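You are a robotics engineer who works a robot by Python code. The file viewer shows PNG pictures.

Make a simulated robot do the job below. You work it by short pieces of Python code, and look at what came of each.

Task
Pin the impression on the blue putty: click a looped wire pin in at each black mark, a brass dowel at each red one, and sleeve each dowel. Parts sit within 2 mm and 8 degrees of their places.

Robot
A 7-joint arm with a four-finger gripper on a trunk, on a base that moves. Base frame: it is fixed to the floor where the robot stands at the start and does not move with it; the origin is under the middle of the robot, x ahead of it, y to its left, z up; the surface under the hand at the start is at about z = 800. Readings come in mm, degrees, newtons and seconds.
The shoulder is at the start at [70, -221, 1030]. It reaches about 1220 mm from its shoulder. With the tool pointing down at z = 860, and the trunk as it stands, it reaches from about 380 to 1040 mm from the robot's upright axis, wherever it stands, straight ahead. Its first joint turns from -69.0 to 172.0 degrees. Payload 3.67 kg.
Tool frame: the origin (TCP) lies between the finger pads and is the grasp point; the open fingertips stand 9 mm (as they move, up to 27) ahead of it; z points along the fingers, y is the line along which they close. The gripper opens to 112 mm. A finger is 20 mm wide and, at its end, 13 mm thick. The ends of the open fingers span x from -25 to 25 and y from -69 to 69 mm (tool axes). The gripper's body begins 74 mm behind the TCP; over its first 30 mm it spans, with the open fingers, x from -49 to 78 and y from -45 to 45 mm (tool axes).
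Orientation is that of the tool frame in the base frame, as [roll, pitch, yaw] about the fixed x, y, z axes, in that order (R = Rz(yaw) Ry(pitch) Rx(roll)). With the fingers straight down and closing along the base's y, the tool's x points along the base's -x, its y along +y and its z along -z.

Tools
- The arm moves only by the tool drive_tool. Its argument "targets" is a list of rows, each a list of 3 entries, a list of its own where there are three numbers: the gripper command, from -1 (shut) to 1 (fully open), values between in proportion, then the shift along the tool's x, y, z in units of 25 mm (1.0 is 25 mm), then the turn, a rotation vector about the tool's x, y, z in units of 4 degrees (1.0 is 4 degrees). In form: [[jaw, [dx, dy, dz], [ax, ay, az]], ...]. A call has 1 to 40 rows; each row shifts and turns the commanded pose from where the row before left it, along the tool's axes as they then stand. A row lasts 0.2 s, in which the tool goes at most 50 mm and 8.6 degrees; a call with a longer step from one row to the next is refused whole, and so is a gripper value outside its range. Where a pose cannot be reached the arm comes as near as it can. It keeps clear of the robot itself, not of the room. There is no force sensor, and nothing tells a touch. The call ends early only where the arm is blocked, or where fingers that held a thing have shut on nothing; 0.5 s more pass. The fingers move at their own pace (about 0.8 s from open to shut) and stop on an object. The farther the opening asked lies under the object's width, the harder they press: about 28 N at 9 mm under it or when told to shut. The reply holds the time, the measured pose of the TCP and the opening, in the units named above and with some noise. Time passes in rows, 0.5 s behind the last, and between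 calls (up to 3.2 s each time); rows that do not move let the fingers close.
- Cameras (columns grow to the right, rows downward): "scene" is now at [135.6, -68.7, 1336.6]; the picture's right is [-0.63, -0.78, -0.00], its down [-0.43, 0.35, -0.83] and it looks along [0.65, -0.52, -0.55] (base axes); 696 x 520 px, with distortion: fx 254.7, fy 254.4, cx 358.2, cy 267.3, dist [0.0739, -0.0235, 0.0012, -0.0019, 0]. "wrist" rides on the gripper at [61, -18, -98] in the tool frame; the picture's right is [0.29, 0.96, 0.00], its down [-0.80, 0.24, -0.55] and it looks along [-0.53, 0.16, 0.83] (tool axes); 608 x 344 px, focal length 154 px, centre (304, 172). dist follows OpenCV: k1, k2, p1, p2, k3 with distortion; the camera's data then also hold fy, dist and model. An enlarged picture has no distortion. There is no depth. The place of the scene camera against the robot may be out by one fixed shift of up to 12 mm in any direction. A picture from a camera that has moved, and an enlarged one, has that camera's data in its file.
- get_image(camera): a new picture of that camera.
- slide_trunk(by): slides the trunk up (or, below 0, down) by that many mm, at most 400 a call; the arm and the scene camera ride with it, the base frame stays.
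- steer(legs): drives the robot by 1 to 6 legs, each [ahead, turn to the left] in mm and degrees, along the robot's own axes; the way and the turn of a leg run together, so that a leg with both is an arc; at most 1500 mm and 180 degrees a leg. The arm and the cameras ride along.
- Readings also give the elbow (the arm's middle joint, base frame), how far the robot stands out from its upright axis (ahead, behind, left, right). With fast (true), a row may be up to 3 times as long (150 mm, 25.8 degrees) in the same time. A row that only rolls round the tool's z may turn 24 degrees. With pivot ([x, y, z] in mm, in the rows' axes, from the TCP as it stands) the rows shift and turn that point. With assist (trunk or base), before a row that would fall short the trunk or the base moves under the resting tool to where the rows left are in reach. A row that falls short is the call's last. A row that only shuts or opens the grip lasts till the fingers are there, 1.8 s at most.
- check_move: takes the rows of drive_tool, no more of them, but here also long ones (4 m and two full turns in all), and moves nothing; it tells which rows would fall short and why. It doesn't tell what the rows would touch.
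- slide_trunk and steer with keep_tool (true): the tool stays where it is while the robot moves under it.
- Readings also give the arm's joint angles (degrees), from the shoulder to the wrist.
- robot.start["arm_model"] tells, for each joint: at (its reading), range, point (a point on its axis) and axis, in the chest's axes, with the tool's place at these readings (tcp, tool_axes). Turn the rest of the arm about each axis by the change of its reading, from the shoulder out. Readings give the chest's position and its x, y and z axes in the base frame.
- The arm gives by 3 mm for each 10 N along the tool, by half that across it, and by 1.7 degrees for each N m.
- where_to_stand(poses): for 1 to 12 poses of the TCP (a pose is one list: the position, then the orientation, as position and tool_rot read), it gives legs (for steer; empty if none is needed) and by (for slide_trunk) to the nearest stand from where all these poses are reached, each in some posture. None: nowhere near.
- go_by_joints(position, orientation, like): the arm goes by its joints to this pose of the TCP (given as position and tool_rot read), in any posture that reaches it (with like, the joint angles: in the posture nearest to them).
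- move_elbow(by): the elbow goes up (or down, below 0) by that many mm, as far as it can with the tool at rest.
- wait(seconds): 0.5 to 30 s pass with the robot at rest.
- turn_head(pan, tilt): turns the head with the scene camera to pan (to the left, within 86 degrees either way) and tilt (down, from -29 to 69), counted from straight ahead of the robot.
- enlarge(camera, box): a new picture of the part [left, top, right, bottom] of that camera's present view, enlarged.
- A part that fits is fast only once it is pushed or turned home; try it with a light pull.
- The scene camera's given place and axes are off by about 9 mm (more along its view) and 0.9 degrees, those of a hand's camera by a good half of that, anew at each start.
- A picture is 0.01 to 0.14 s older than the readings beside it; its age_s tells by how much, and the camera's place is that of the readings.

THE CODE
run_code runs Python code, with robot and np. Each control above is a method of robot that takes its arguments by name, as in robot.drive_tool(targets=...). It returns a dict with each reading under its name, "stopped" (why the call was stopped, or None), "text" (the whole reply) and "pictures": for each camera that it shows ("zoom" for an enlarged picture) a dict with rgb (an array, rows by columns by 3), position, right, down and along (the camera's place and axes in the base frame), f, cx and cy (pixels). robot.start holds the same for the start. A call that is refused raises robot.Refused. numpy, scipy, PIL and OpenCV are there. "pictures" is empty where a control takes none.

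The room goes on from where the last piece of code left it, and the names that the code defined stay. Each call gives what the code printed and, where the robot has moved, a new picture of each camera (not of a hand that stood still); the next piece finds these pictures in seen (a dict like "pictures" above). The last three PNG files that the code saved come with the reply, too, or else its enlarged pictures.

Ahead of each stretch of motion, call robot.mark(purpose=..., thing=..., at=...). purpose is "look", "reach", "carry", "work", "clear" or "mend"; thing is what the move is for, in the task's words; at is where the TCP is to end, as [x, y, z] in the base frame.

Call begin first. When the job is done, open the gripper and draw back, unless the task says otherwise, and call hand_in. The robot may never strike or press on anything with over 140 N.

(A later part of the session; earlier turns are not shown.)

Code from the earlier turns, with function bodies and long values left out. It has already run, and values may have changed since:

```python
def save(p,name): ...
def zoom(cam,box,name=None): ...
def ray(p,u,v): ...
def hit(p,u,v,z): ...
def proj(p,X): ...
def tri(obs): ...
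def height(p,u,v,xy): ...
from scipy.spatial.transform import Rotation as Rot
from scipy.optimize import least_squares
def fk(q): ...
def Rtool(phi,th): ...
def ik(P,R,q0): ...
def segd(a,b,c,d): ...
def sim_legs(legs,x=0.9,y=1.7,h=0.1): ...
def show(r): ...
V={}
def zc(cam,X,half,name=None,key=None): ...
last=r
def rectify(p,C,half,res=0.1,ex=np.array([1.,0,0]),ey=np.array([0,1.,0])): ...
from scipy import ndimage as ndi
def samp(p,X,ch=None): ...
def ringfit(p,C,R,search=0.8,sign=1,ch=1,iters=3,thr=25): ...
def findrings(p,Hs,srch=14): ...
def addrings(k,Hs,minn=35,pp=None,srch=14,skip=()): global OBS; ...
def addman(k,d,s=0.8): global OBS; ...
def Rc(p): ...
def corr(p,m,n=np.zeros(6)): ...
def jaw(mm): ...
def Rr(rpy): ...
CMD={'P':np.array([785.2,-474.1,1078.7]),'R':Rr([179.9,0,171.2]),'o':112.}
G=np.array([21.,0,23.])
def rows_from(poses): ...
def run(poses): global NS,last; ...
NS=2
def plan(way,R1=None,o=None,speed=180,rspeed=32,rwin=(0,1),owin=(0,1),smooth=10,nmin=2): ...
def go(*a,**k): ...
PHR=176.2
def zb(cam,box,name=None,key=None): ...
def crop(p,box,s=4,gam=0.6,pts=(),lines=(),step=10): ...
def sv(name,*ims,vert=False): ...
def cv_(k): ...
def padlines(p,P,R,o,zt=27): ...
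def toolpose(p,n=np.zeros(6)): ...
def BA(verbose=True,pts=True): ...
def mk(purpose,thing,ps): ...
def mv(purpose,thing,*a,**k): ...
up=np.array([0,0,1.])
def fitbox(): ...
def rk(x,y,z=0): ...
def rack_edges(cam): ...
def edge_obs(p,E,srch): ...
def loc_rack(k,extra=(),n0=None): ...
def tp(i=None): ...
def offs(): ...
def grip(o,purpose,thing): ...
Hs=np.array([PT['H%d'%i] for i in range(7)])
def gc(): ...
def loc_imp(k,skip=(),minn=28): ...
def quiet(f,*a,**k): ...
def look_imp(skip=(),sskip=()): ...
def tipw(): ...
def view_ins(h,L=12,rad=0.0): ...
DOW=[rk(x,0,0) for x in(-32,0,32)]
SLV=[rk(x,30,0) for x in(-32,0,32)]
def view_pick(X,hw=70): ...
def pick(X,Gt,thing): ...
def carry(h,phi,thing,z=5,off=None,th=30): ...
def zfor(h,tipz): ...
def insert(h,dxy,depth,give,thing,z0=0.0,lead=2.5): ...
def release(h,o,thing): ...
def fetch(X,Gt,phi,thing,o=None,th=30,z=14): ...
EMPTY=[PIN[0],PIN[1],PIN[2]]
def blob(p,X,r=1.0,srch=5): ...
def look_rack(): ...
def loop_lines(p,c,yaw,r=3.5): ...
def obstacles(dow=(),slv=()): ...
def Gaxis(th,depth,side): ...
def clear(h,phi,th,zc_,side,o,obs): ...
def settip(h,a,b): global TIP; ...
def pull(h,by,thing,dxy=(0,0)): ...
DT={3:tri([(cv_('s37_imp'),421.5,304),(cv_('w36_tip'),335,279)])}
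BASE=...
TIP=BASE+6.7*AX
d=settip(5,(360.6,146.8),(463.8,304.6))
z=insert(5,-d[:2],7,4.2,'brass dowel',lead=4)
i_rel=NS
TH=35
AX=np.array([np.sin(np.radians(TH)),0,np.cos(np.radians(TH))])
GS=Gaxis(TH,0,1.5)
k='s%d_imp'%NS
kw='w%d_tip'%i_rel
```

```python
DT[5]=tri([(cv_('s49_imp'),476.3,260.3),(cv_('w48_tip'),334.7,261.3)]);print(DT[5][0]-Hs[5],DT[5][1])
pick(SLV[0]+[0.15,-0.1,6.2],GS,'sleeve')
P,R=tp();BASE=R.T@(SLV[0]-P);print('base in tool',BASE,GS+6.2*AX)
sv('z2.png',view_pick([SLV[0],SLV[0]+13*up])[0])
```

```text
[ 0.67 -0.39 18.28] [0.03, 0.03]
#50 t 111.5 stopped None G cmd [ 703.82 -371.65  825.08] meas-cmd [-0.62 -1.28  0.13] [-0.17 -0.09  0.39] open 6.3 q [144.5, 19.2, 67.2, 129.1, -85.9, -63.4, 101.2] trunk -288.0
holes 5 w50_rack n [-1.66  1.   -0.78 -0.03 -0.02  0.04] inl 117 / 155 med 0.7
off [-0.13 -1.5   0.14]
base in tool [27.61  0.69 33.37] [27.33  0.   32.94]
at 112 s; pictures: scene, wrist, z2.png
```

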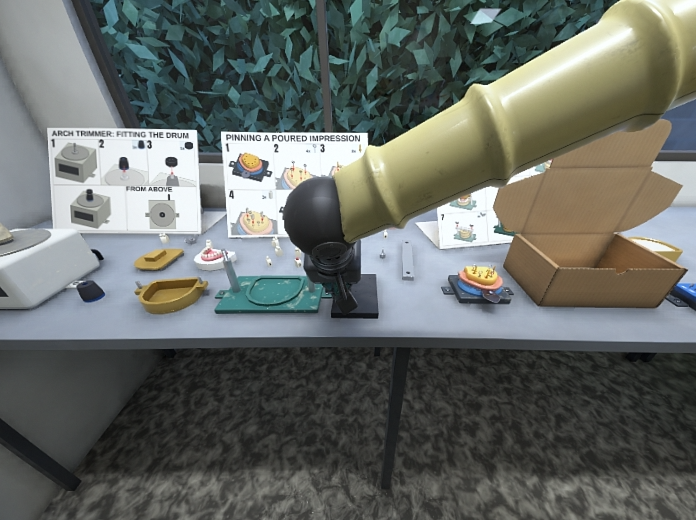

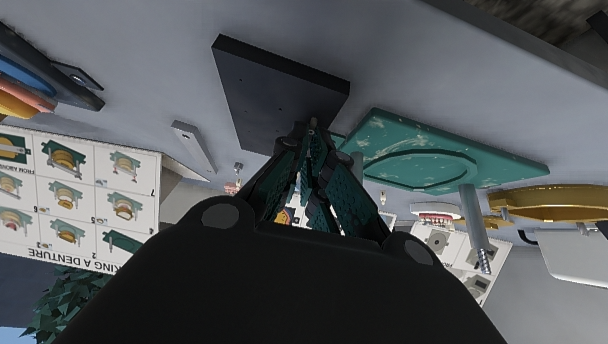

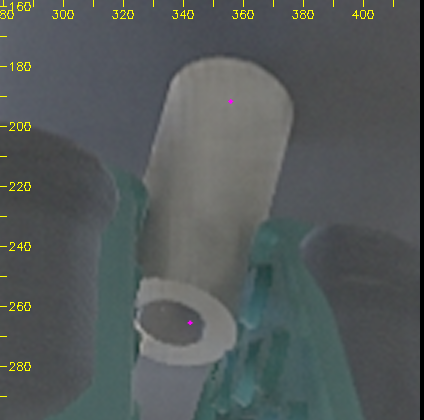

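```python
TIP=BASE.copy();TIP[1]=0.2
lean=DT[3][0]-Hs[3];lean[2]=0
carry(3,98,'sleeve',z=23.5,off=np.array([2.5,1.2,-0.3])-lean,th=TH);look_imp()
def circ(c,ax,r):
    e1=np.cross(ax,[1,0.3,0]);e1/=np.linalg.norm(e1);e2=np.cross(ax,e1);a=np.radians(np.arange(0,361,12))
    return c+r*(np.cos(a)[:,None]*e1+np.sin(a)[:,None]*e2)
SAX=AX.copy()
def view_slv(h,ov=True,s=4,hw=66):
    P,R=tp();t=P+R@TIP;ax=R@SAX;print('bottom - dowel tip',t-DT[h][0],'height',t[2]-Hs[h][2],'lean deg',np.degrees(-ax[:2]))
    ims=[]
    for k in ('w%d_tip'%NS,'s%d_imp'%NS):
        p=cv_(k);c=proj(p,t+3*up).round().astype(int)
        ims.append(crop(V[k],[c[0]-hw,c[1]-hw,c[0]+hw,c[1]+hw],s,0.7,pts=[proj(p,DT[h][0])] if ov else [],lines=[proj(p,circ(t,ax,3.2)),proj(p,circ(t-13*ax,ax,3.2))] if ov else []))
    sv('z1.png',*ims)
view_slv(3)
```

```text
#51 t 115.6 stopped None G cmd [ 717.43 -664.79  884.38] meas-cmd [ 1.11  0.36 -0.16] [-0.   0.   0.2] open 6.0 q [155.4, 28.5, 44.1, 118.8, -67.0, -91.2, 134.1] trunk -288.0
w51_imp [(2.66, 49), (3.03, 47), (2.65, 51), (3.05, 42), (2.68, 34), (3.02, 38), (2.64, 50)]
  n [ 1.01  0.87 -1.29 -0.    0.01  0.02] rings 7 rms 0.51
s51_imp [(2.66, 51), (3.04, 39), (2.68, 52), (3.05, 42), (2.67, 49), (3.07, 31), (2.68, 37)]
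  n [ 0.05  0.05 -0.01  0.   -0.    0.  ] rings 7 rms 0.27
off [ 2.6   0.88 -0.22]
bottom - dowel tip [ 0.1  -0.29  6.09] height 23.58091539582756 lean deg [-0.03 -0.11]
at 116 s; pictures: scene, wrist, z1.png
```

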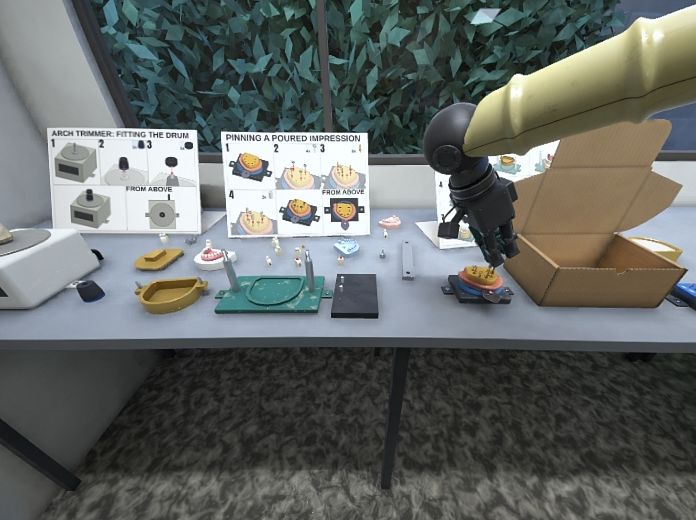

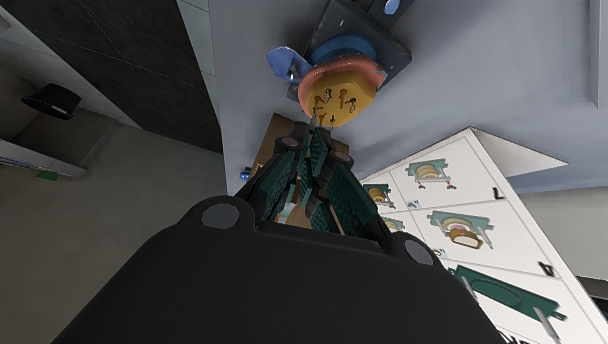

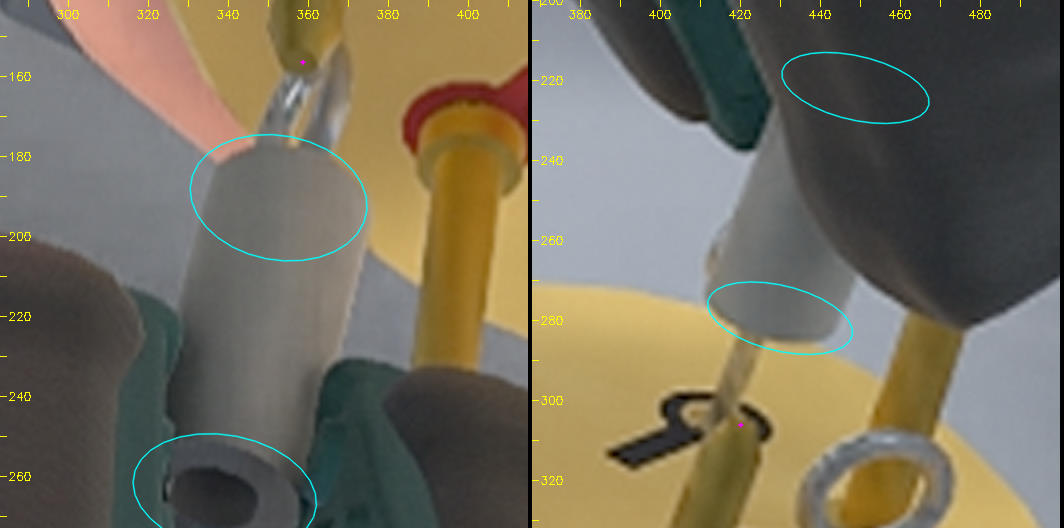

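```python
def cyl_pts(p,c,ax,r,L):
    """outline points and outward steps of the lower part of a cylinder; ax points down"""
    v=p['position']-c;v=v-(v@ax)*ax;v/=np.linalg.norm(v);w=np.cross(ax,v);X=[];T=[]
    for s in(-1,1):
        for l in np.linspace(0.5,L,12): X.append(c+s*r*w-l*ax);T.append(ax)
    for a in np.radians(np.linspace(-80,80,25)): X.append(c+r*(np.cos(a)*v+np.sin(a)*w));T.append(-np.sin(a)*v+np.cos(a)*w)
    X=np.array(X);uv=proj(p,X);t=proj(p,X+0.01*np.array(T))-uv;t/=np.linalg.norm(t,axis=1)[:,None]
    return uv,np.c_[-t[:,1],t[:,0]]
def fit_sleeve(top_uv):
    global TIP,SAX
    P,R=tp();ps=[cv_('w%d_tip'%NS),cv_('s%d_imp'%NS)];a0=R@SAX
    x=np.r_[P+R@TIP,a0[:2],3.0]
    def axf(x): a=np.array([x[3],x[4],-1]);return a/np.linalg.norm(a)
    for srch in(5,3,2):
        ob=[]
        for p in ps:
            uv,n=cyl_pts(p,x[:3],axf(x),x[5],5);s=np.arange(-srch-1,srch+1.01,.25);Q=uv[:,None]+s[None,:,None]*n[:,None]
            g=np.sqrt(sum(ndi.gaussian_filter1d(ndi.map_coordinates(p['rgb'][...,c].astype(float),[Q[...,1],Q[...,0]],order=1),3,axis=1,order=1)**2 for c in range(3)))*4
            k=g[:,4:-4].argmax(1)+4;ob.append((uv+s[k][:,None]*n,n,(g.max(1)>4)*1.))
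        def f(x):
            r=[((cyl_pts(p,x[:3],axf(x),x[5],5)[0]-q)*n).sum(1)*w for p,(q,n,w) in zip(ps,ob)]
            return np.concatenate(r+[np.tile(proj(ps[0],x[:3]-13*axf(x))-top_uv,8),[(x[5]-3)*5]])
        s=least_squares(f,x,loss='soft_l1' if srch==5 else 'cauchy',f_scale=0.6);x=s.x
    TIP=R.T@(x[:3]-P);SAX=R.T@axf(x);print('TIP',TIP,'r',x[5].round(2),'med',np.median(np.abs(s.fun)).round(2))
fit_sleeve([336.5,265])
DT[3]=tri([(cv_('s37_imp'),421.5,304),(cv_('w36_tip'),335,279),(cv_('w51_tip'),357.5,156.5),(cv_('s51_imp'),420,306)]);print(DT[3][0]-Hs[3],DT[3][1])
def view_slv(h,ov=True,s=4,hw=66):
    P,R=tp();t=P+R@TIP;ax=R@SAX;print('bottom - dowel tip',t-DT[h][0],'height',(t[2]-Hs[h][2]).round(2),'lean deg',np.degrees(-ax[:2]),'dowel lean',np.degrees((DT[h][0]-Hs[h])[:2]/18))
    ims=[]
    for k in ('w%d_tip'%NS,'s%d_imp'%NS):
        p=cv_(k);c=proj(p,t+3*up).round().astype(int)
        ims.append(crop(V[k],[c[0]-hw,c[1]-hw,c[0]+hw,c[1]+hw],s,0.7,pts=[proj(p,DT[h][0])] if ov else [],lines=[proj(p,circ(t,ax,3.0)),proj(p,circ(t-13*ax,ax,3.0))] if ov else []))
    sv('z1.png',*ims)
view_slv(3)
```

```text
TIP [27.65  0.63 32.86] r 2.98 med 0.22
[ 0.14 -0.96 17.59] [0.08, 0.13, 0.08, 0.01]
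bottom - dowel tip [0.6  0.01 6.38] height 23.98 lean deg [-3.39 -1.09] dowel lean [ 0.44 -3.06]
at 116 s; pictures: z1.png
```

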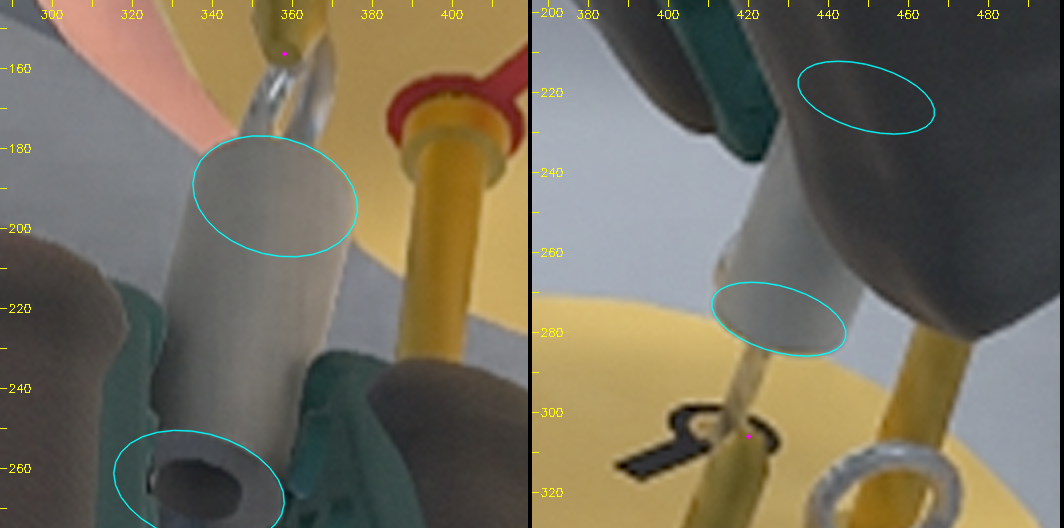

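```python
def dax(h):
    a=DT[h][0]-(Hs[h]-2*up);return a/np.linalg.norm(a)
def align(h,above,w=(1,1),speed=16):
    P,R=tp();a=-(R@SAX);b=dax(h);b=a+(b-a)*[w[0],w[1],1];Q=Rot.from_rotvec(np.cross(a,b)).as_matrix()
    R1=Q@CMD['R'];tc=CMD['P']+CMD['R']@TIP;t1=tc+DT[h][0]+above*dax(h)-(P+R@TIP)
    mv('carry','sleeve',[t1+R1@(G-TIP)],R1,speed=speed,rspeed=8)
    quiet(look_imp);print('off',offs())
align(3,1.2,(1,0.6))
view_slv(3)
```

```text
#52 t 116.8 stopped None G cmd [ 717.63 -665.07  879.21] meas-cmd [ 1.06 -1.11 -0.12] [-0.14  0.04 -0.01] open 6.0 q [153.8, 28.6, 44.4, 117.2, -65.2, -92.8, 131.5] trunk -288.0
off [ 2.99  0.2  -0.43]
bottom - dowel tip [ 0.4  -0.79  0.99] height 18.59 lean deg [ 0.39 -1.91] dowel lean [ 0.44 -3.06]
at 117 s; pictures: scene, wrist, z1.png
```

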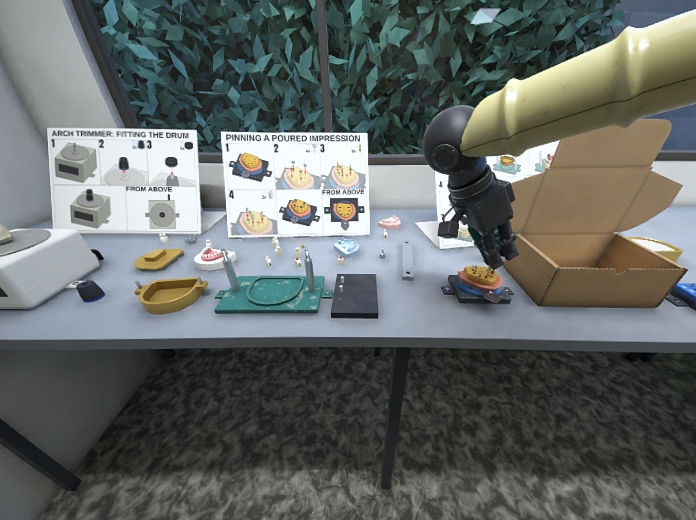

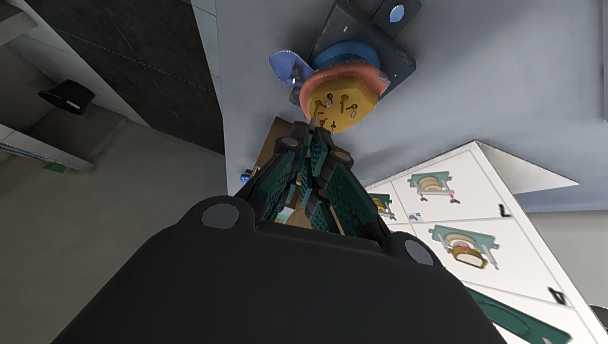

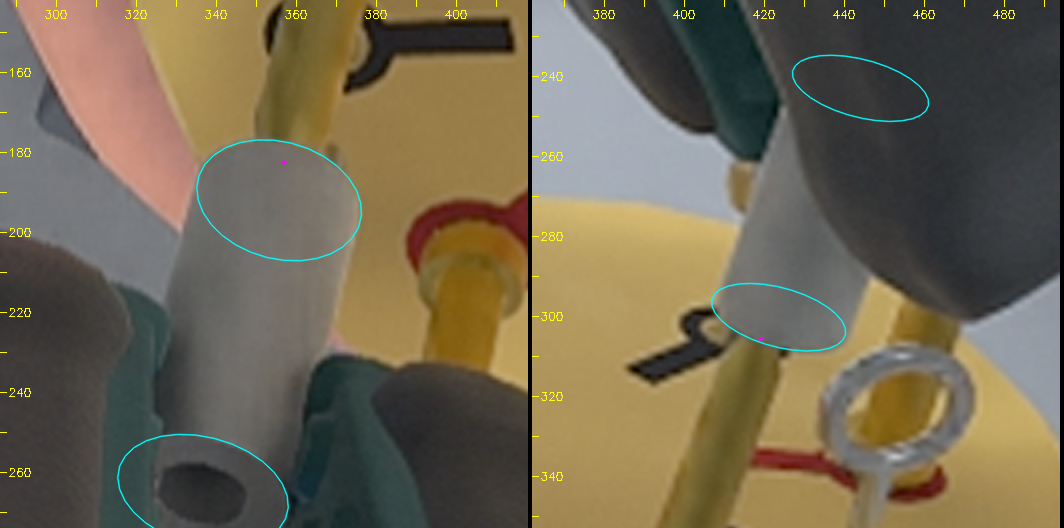

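```python
g=gc();e=g+[-0.4,0.85,-4.8]
mv('work','sleeve',[g+[-0.38,0.7,-0.4],e],speed=10)
quiet(look_imp);print('off',offs());view_slv(3)
```

```text
#53 t 117.8 stopped None G cmd [ 717.23 -664.22  874.41] meas-cmd [ 1.46 -0.46  0.88] [-0.35  0.08 -0.06] open 6.0 q [153.7, 28.4, 44.2, 117.5, -65.3, -92.4, 131.9] trunk -288.0
off [2.45 0.78 0.42]
bottom - dowel tip [-0.53  0.63 -2.96] height 14.63 lean deg [ 0.39 -1.86] dowel lean [ 0.44 -3.06]
at 118 s; pictures: scene, wrist, z1.png
```

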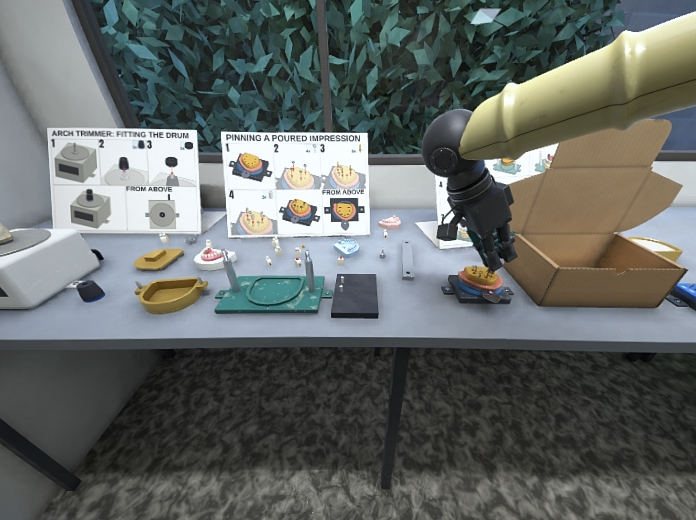

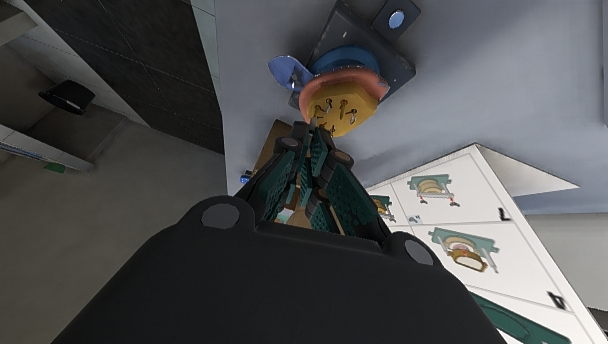

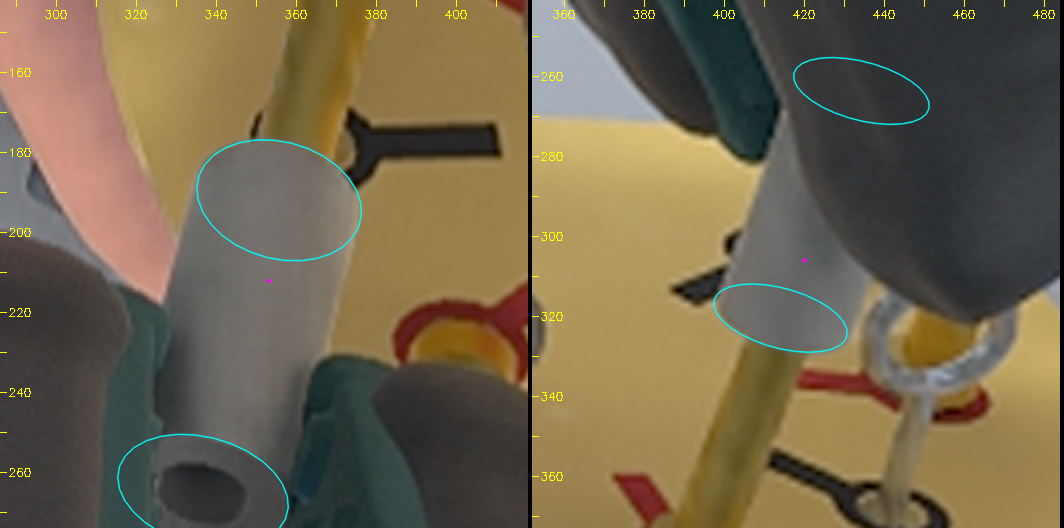

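```python
g=gc()
mv('work','sleeve',[g+[0.3,-0.1,-4],g+[0.3,0.1,-15.5]],speed=16)
quiet(look_imp);print('off',offs());view_slv(3)
```

```text
#54 t 119.9 stopped None G cmd [ 717.53 -664.12  858.91] meas-cmd [-0.34  0.54  2.98] [-0.4  -0.18  0.1 ] open 6.0 q [152.8, 28.3, 43.9, 118.3, -66.1, -91.4, 133.1] trunk -288.0
off [2.53 0.8  2.3 ]
bottom - dowel tip [ -0.14   0.73 -16.58] height 1.01 lean deg [ 0.3  -1.74] dowel lean [ 0.44 -3.06]
at 120 s; pictures: scene, wrist, z1.png
```

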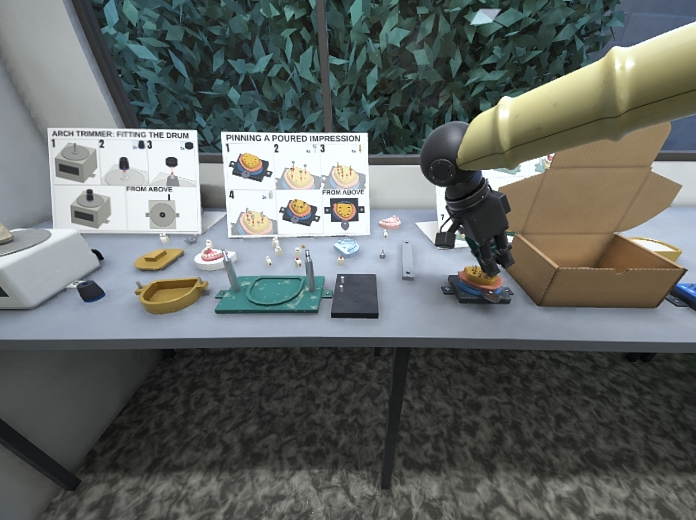

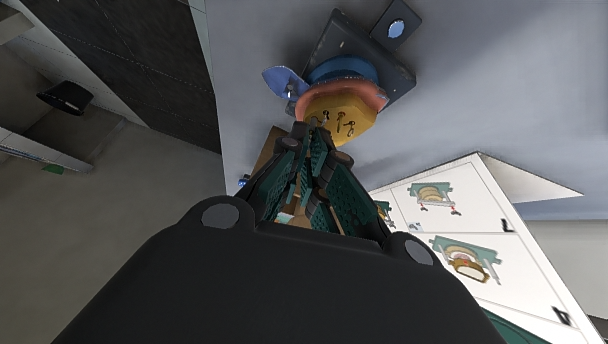

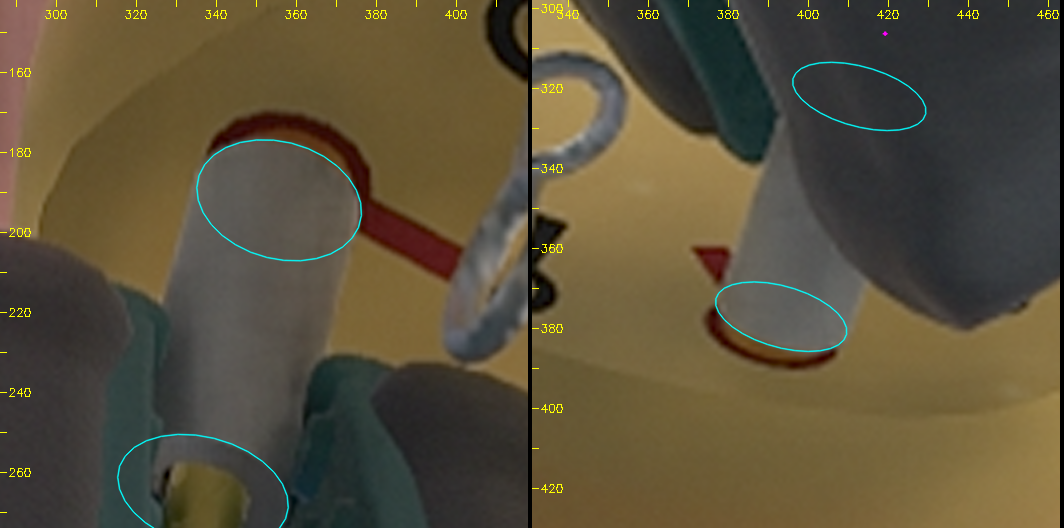

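```python
mv('work','sleeve',[gc()+[0,0,-1.6]],speed=10)
quiet(look_imp);print('off',offs(),tipw()-Hs[3])
pull(3,offs()[2]+1.8,'sleeve')
view_slv(3)
```

```text
#55 t 120.3 stopped None G cmd [ 717.53 -664.12  857.31] meas-cmd [-0.24  0.54  4.48] [-0.2  -0.15  0.1 ] open 6.0 q [152.8, 28.4, 44.0, 118.3, -66.1, -91.4, 133.1] trunk -288.0
off [2.53 0.84 3.87] [ 0.01 -0.18  0.98]
#56 t 121.2 stopped None G cmd [ 717.53 -664.12  862.98] meas-cmd [ 0.26 -0.86  0.41] [-0.09 -0.21  0.06] open 6.0 q [153.1, 28.4, 43.9, 118.3, -65.8, -91.4, 132.9] trunk -288.0
off [ 2.25  0.82 -0.41] tip-hole [-0.27 -0.16  2.37]
bottom - dowel tip [ -0.41   0.8  -15.23] height 2.37 lean deg [ 0.25 -2.  ] dowel lean [ 0.44 -3.06]
at 121 s; pictures: scene, wrist, z1.png
```

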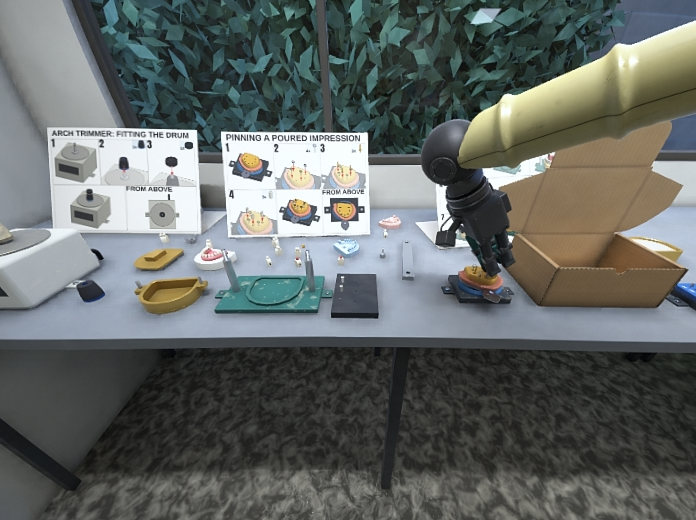

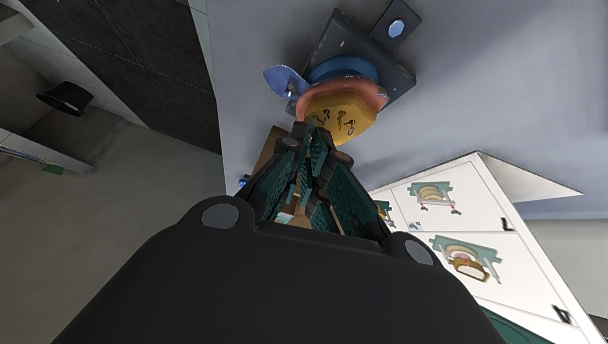

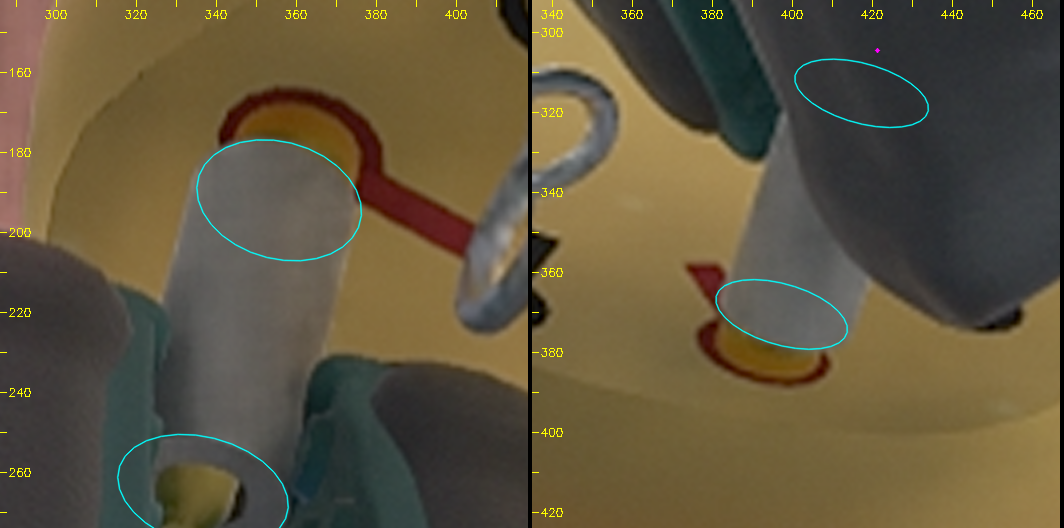

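```python
mv('work','sleeve',[gc()+[0.1,0,-3.2]],speed=10)
quiet(look_imp);print('off',offs(),tipw()-Hs[3])
```

```text
#57 t 121.9 stopped None G cmd [ 717.63 -664.12  859.78] meas-cmd [ 1.06 -0.26  2.21] [-0.09 -0.21  0.06] open 6.0 q [153.0, 28.3, 43.8, 118.3, -65.9, -91.2, 133.0] trunk -288.0
off [2.35 0.63 1.57] [-0.07 -0.35  1.15]
at 122 s; pictures: scene, wrist, 324_zoom.png, 325_zoom.png, 326_zoom.png
```

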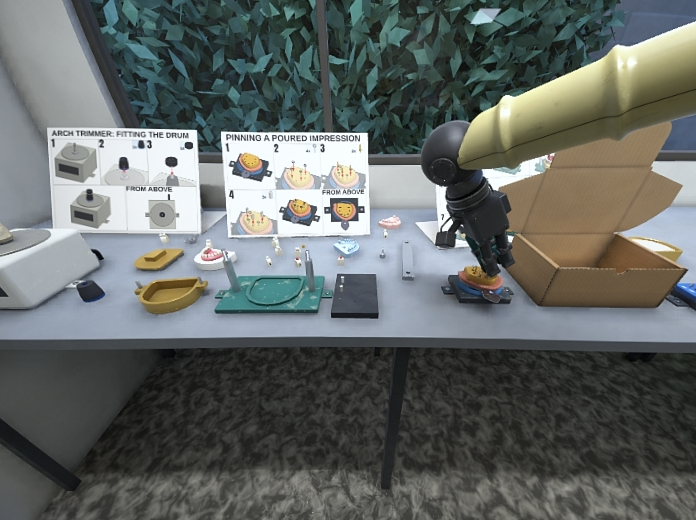

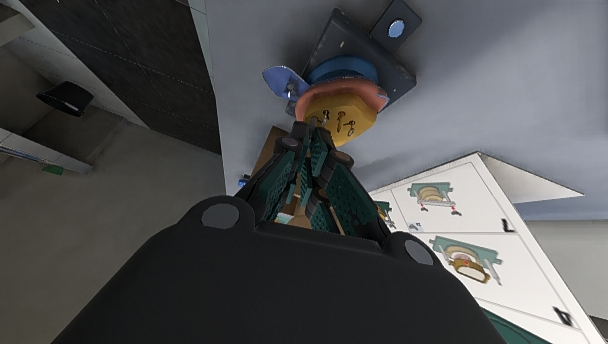

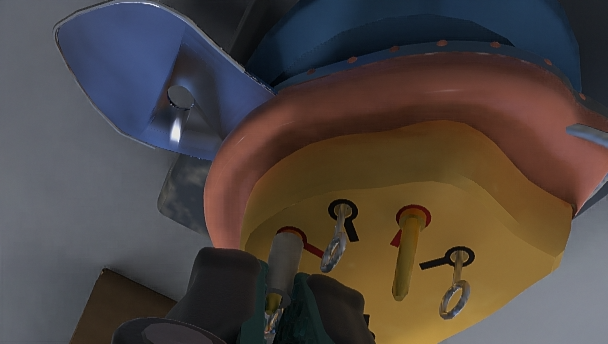

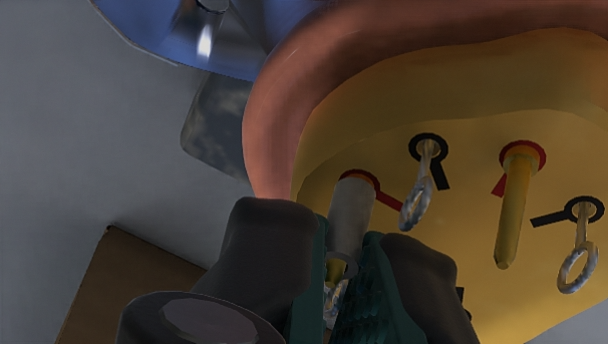

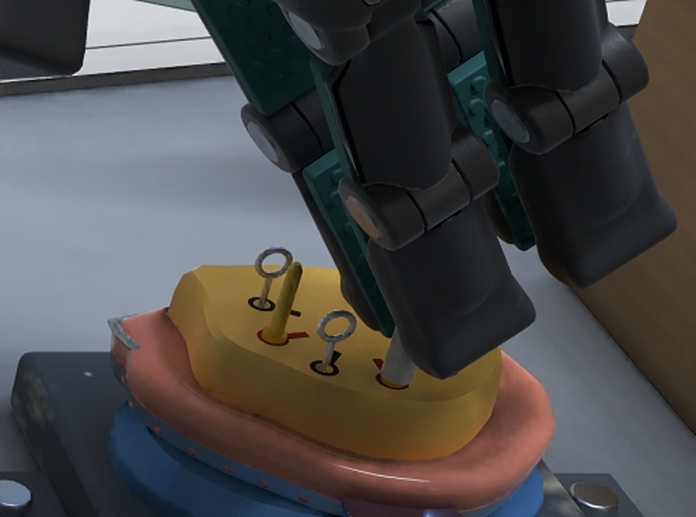

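```python
def release2(o,by,thing):
    P=CMD['P']+[0,0,by];ps=[(P,CMD['R'],CMD['o']),(P,CMD['R'],o)];mk('clear',thing,ps);run(ps);quiet(look_imp);print('after release off',offs())
release2(14,1.5,'sleeve');i_rel=NS
assert last['opening']>11
OFFR=np.array([0.2,-0.7,-0.4])
fetch(SLV[1]+6.6*up,GS,PHR,'sleeve',th=TH,z=15)
k='s%d_imp'%NS;kw='w%d_tip'%i_rel
zb('scene',[448,240,516,291],None,k);quiet(loc_imp,k);print(k,kw)
sv('z1.png',crop(V[k],[230,230,500,400],3,0.9,pts=[proj(cv_(k),DT[h][0]) for h in(1,3,5)]),crop(V[kw],[280,150,420,320],3,0.6))
sv('z2.png',view_pick([SLV[1],SLV[1]+13*up])[0])
```

```text
#58 t 122.7 stopped None G cmd [ 717.63 -664.12  861.28] meas-cmd [ 1.06 -0.66  0.41] [-0.01 -0.11  0.1 ] open 13.8 q [153.0, 28.4, 43.7, 118.3, -65.9, -91.2, 132.9] trunk -288.0
after release off [ 2.41  0.11 -0.31]
#59 t 126.7 stopped None G cmd [ 735.38 -373.87  840.51] meas-cmd [-0.48 -0.66 -0.69] [-0.16  0.11  0.09] open 13.8 q [143.1, 19.7, 67.1, 125.1, -85.3, -64.2, 96.9] trunk -288.0
holes 5 w59_rack n [ 0.06 -0.45  0.6  -0.01 -0.01  0.03] inl 68 / 88 med 0.53
off [ 0.55 -0.53 -1.04]
s59_imp w58_tip
at 127 s; pictures: scene, wrist, z1.png, z2.png
```

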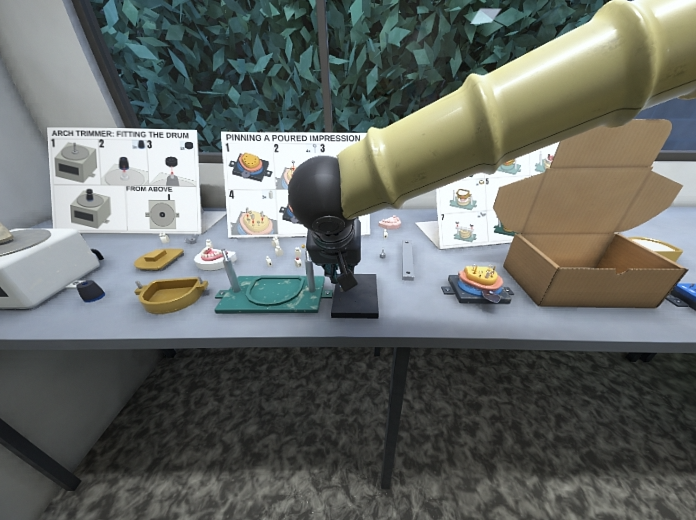

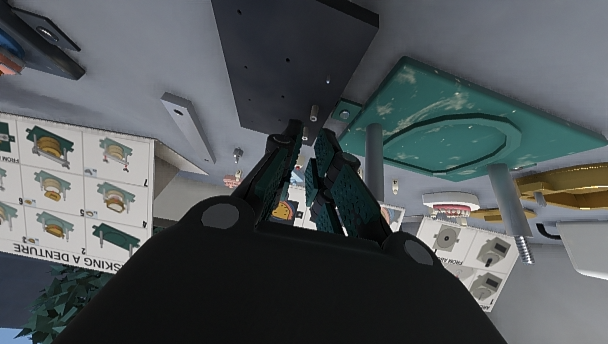

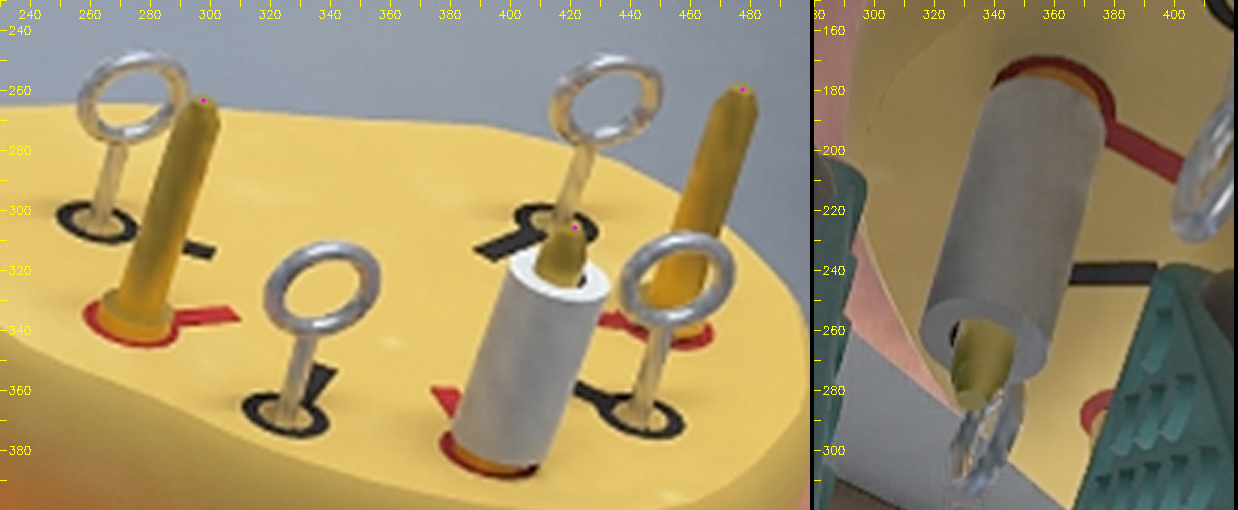

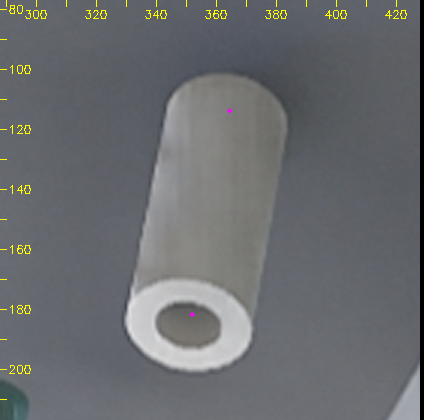

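```python
S=SLV[1]+[0.45,-0.15,0.3]
pick(S+[0,0,6.2],GS,'sleeve')
P,R=tp();BASE=R.T@(S-P);print('base in tool',BASE,GS+6.2*AX)
sv('z2.png',view_pick([S,S+13*up])[0])
if np.linalg.norm(BASE-(GS+6.2*AX))<2 and 5<last['opening']<7:
    TIP=BASE.copy();TIP[1]=0.2;SAX=AX.copy()
    lean=DT[1][0]-Hs[1];lean[2]=0
    carry(1,PHR+2,'sleeve',z=23,off=np.array([1.3,0.7,-0.4])-lean,th=TH);look_imp();view_slv(1,hw=74)
```

```text
#60 t 128.3 stopped None G cmd [ 735.49 -374.18  826.04] meas-cmd [ 0.01 -0.85 -0.43] [-0.08  0.11  0.14] open 6.0 q [142.2, 19.4, 66.7, 125.8, -86.9, -63.8, 98.4] trunk -288.0
holes 4 w60_rack n [-1.89  1.36  0.33 -0.    0.    0.03] inl 68 / 85 med 0.72
off [-0.77 -0.52  0.52]
base in tool [27.12  0.09 34.97] [27.33  0.   32.94]
at 128 s; pictures: scene, wrist, z2.png
```

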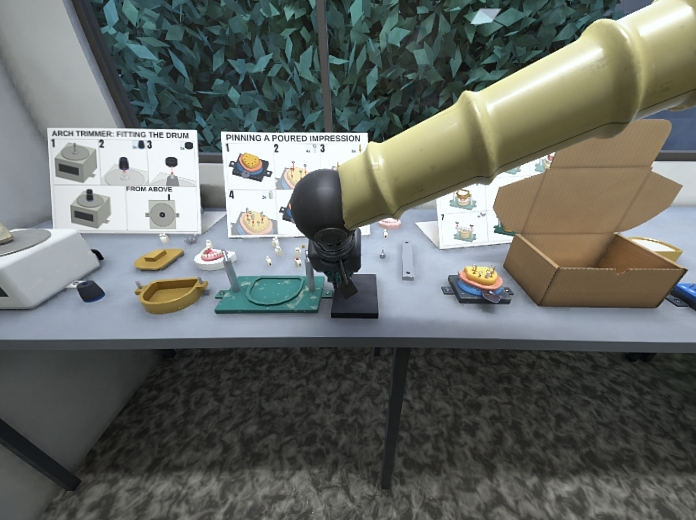

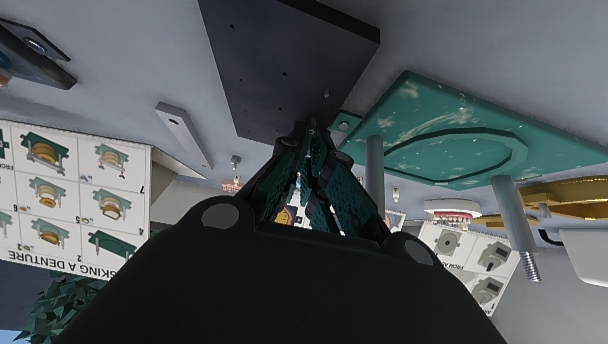

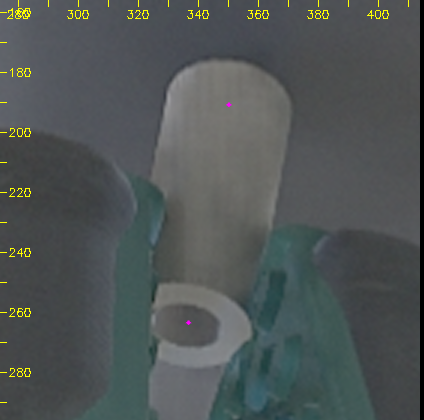

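```python
TIP=np.array([27.4,0,34.0]);SAX=AX.copy()
lean=DT[1][0]-Hs[1];lean[2]=0
carry(1,PHR+2,'sleeve',z=23,off=np.array([1.3,0.7,-0.4])-lean,th=TH);look_imp()
fit_sleeve([336,264]);view_slv(1,hw=74)
```

```text
#61 t 132.0 stopped None G cmd [ 733.6  -647.22  884.38] meas-cmd [-1.51 -1.55  0.23] [-0.08 -0.1   0.14] open 6.0 q [147.1, 54.1, 60.5, 129.9, -85.8, -69.6, 65.7] trunk -288.0
w61_imp [(2.65, 50), (3.04, 33), (2.67, 51), (3.11, 34), (2.67, 50), (3.06, 34), (2.63, 43)]
  n [-0.54  0.91 -2.09  0.02 -0.02 -0.  ] rings 7 rms 0.94
s61_imp [(2.65, 53), (3.04, 39), (2.67, 51), (3.05, 37), (2.66, 48), (3.05, 30), (2.68, 39)]
  n [ 0.04 -0.02 -0.   -0.   -0.   -0.  ] rings 7 rms 0.28
off [-0.02 -0.18 -0.71]
TIP [27.3   0.03 34.18] r 2.97 med 0.21
bottom - dowel tip [-1.13 -0.88  4.81] height 22.6 lean deg [ 0.03 -0.48] dowel lean [-0.12 -1.56]
at 132 s; pictures: scene, wrist, z1.png
```

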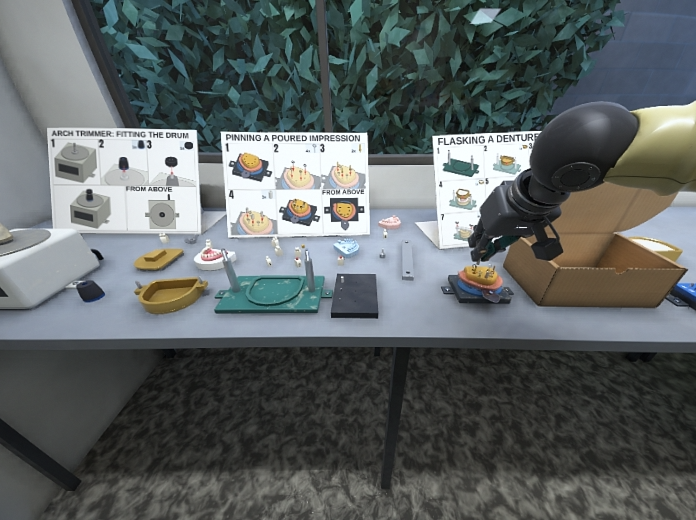

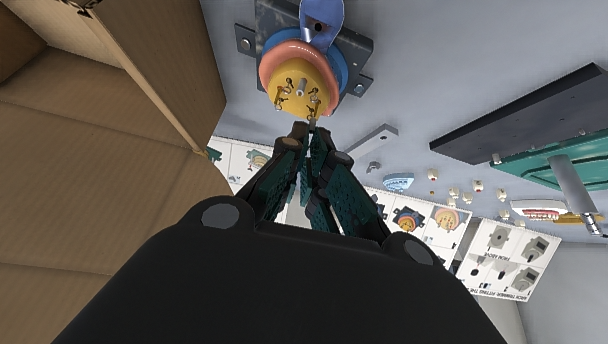

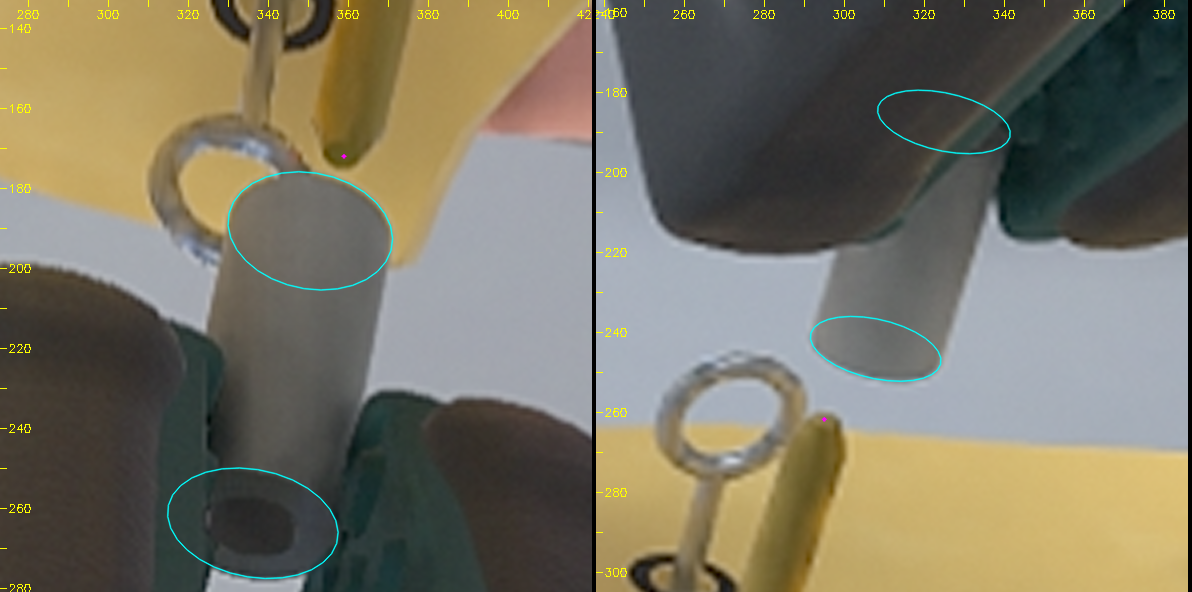

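```python
def sleeve_on(h,k=0.85):
    d=DT[h][0]+0.9*dax(h)-tipw();d[:2]*=k
    mv('carry','sleeve',[gc()+d],speed=14);quiet(look_imp);e=tipw()-DT[h][0];print('off',offs(),'bottom-tip',e)
    if np.linalg.norm(e[:2])>0.75: return False
    g=gc();c=-0.7*e[:2]
    mv('work','sleeve',[g+[c[0],c[1],-0.6],g+[c[0],c[1],0]-5*dax(h)],speed=12);quiet(look_imp);e=tipw()-DT[h][0];print('off',offs(),'bottom-tip',e)
    return e[2]<-2.5
ok=sleeve_on(1);print(ok);view_slv(1)
```

```text
#62 t 132.6 stopped None G cmd [ 734.56 -646.49  880.47] meas-cmd [-0.47  0.52 -1.15] [-0.08 -0.1   0.14] open 6.0 q [146.8, 53.9, 60.2, 130.0, -86.3, -69.2, 66.1] trunk -288.0
off [ 0.72  0.12 -1.08] bottom-tip [0.59 0.16 0.53]
#63 t 133.7 stopped None G cmd [ 734.16 -646.48  875.47] meas-cmd [-0.36 -0.99  1.24] [-0.08 -0.1   0.14] open 6.0 q [146.7, 53.9, 60.0, 130.2, -86.6, -69.0, 66.4] trunk -288.0
off [1.22 0.54 0.37] bottom-tip [ 0.66  0.59 -3.02]
True
bottom - dowel tip [ 0.66  0.59 -3.02] height 14.77 lean deg [ 0.04 -0.51] dowel lean [-0.12 -1.56]
at 134 s; pictures: scene, wrist, z1.png
```

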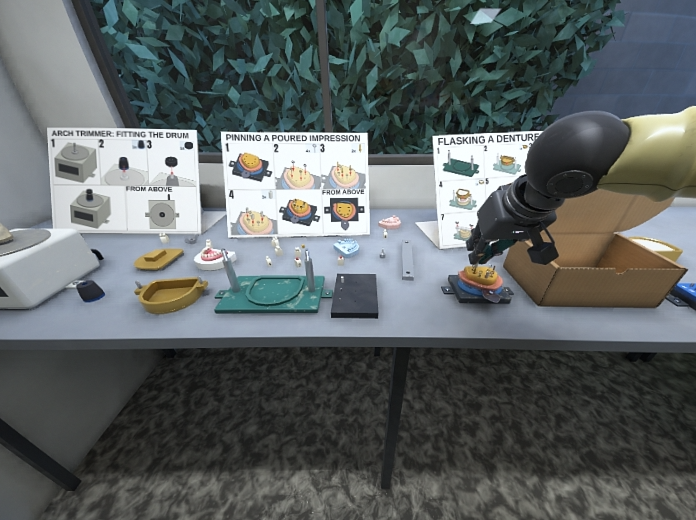

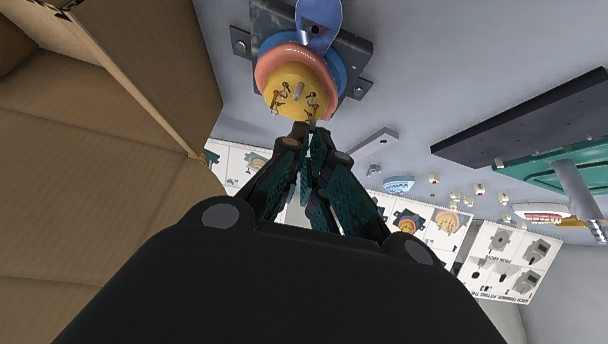

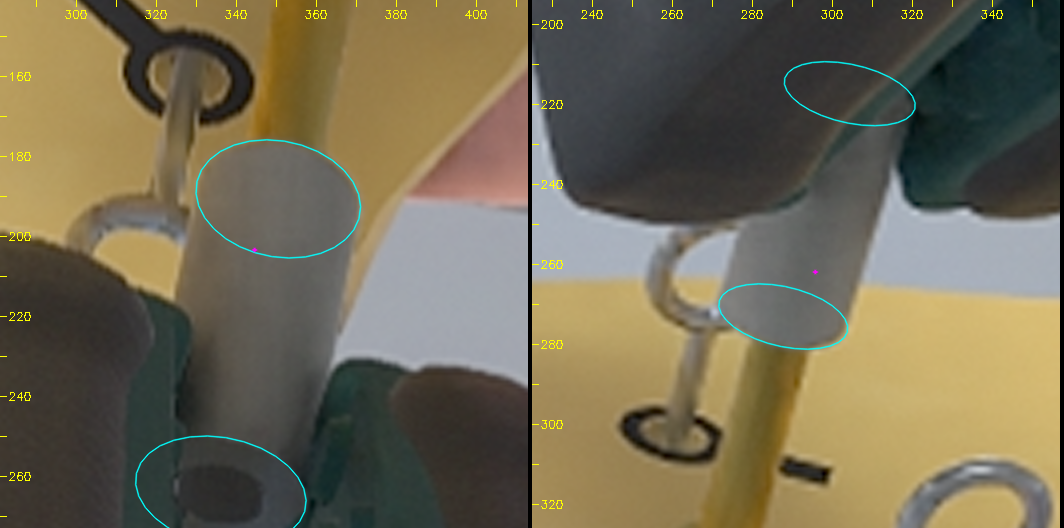

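```python
g=gc()
mv('work','sleeve',[g+[-0.5,-0.2,-3],g+[-0.55,-0.1,-13.1]],speed=16)
quiet(look_imp);print('off',offs(),tipw()-Hs[1])
mv('work','sleeve',[gc()+[0,0,-3]],speed=10)
quiet(look_imp);print('off',offs(),tipw()-Hs[1]);view_slv(1)
```

```text
#64 t 135.2 stopped None G cmd [ 733.61 -646.58  862.37] meas-cmd [-0.01 -1.19  0.54] [-0.   0.   0.1] open 6.0 q [145.2, 54.4, 60.1, 131.2, -88.4, -68.7, 67.4] trunk -288.0
off [1.27 0.05 0.19] [ 0.11 -0.46  1.49]
#65 t 135.8 stopped None G cmd [ 733.61 -646.58  859.37] meas-cmd [-0.31 -1.09  3.34] [ 0.07 -0.3   0.16] open 6.0 q [145.3, 54.5, 60.0, 131.3, -88.7, -68.6, 67.6] trunk -288.0
off [1.15 0.21 2.92] [ 0.05 -0.3   1.22]
bottom - dowel tip [  0.09   0.2  -16.57] height 1.22 lean deg [-0.19 -0.67] dowel lean [-0.12 -1.56]
at 136 s; pictures: scene, wrist, z1.png
```

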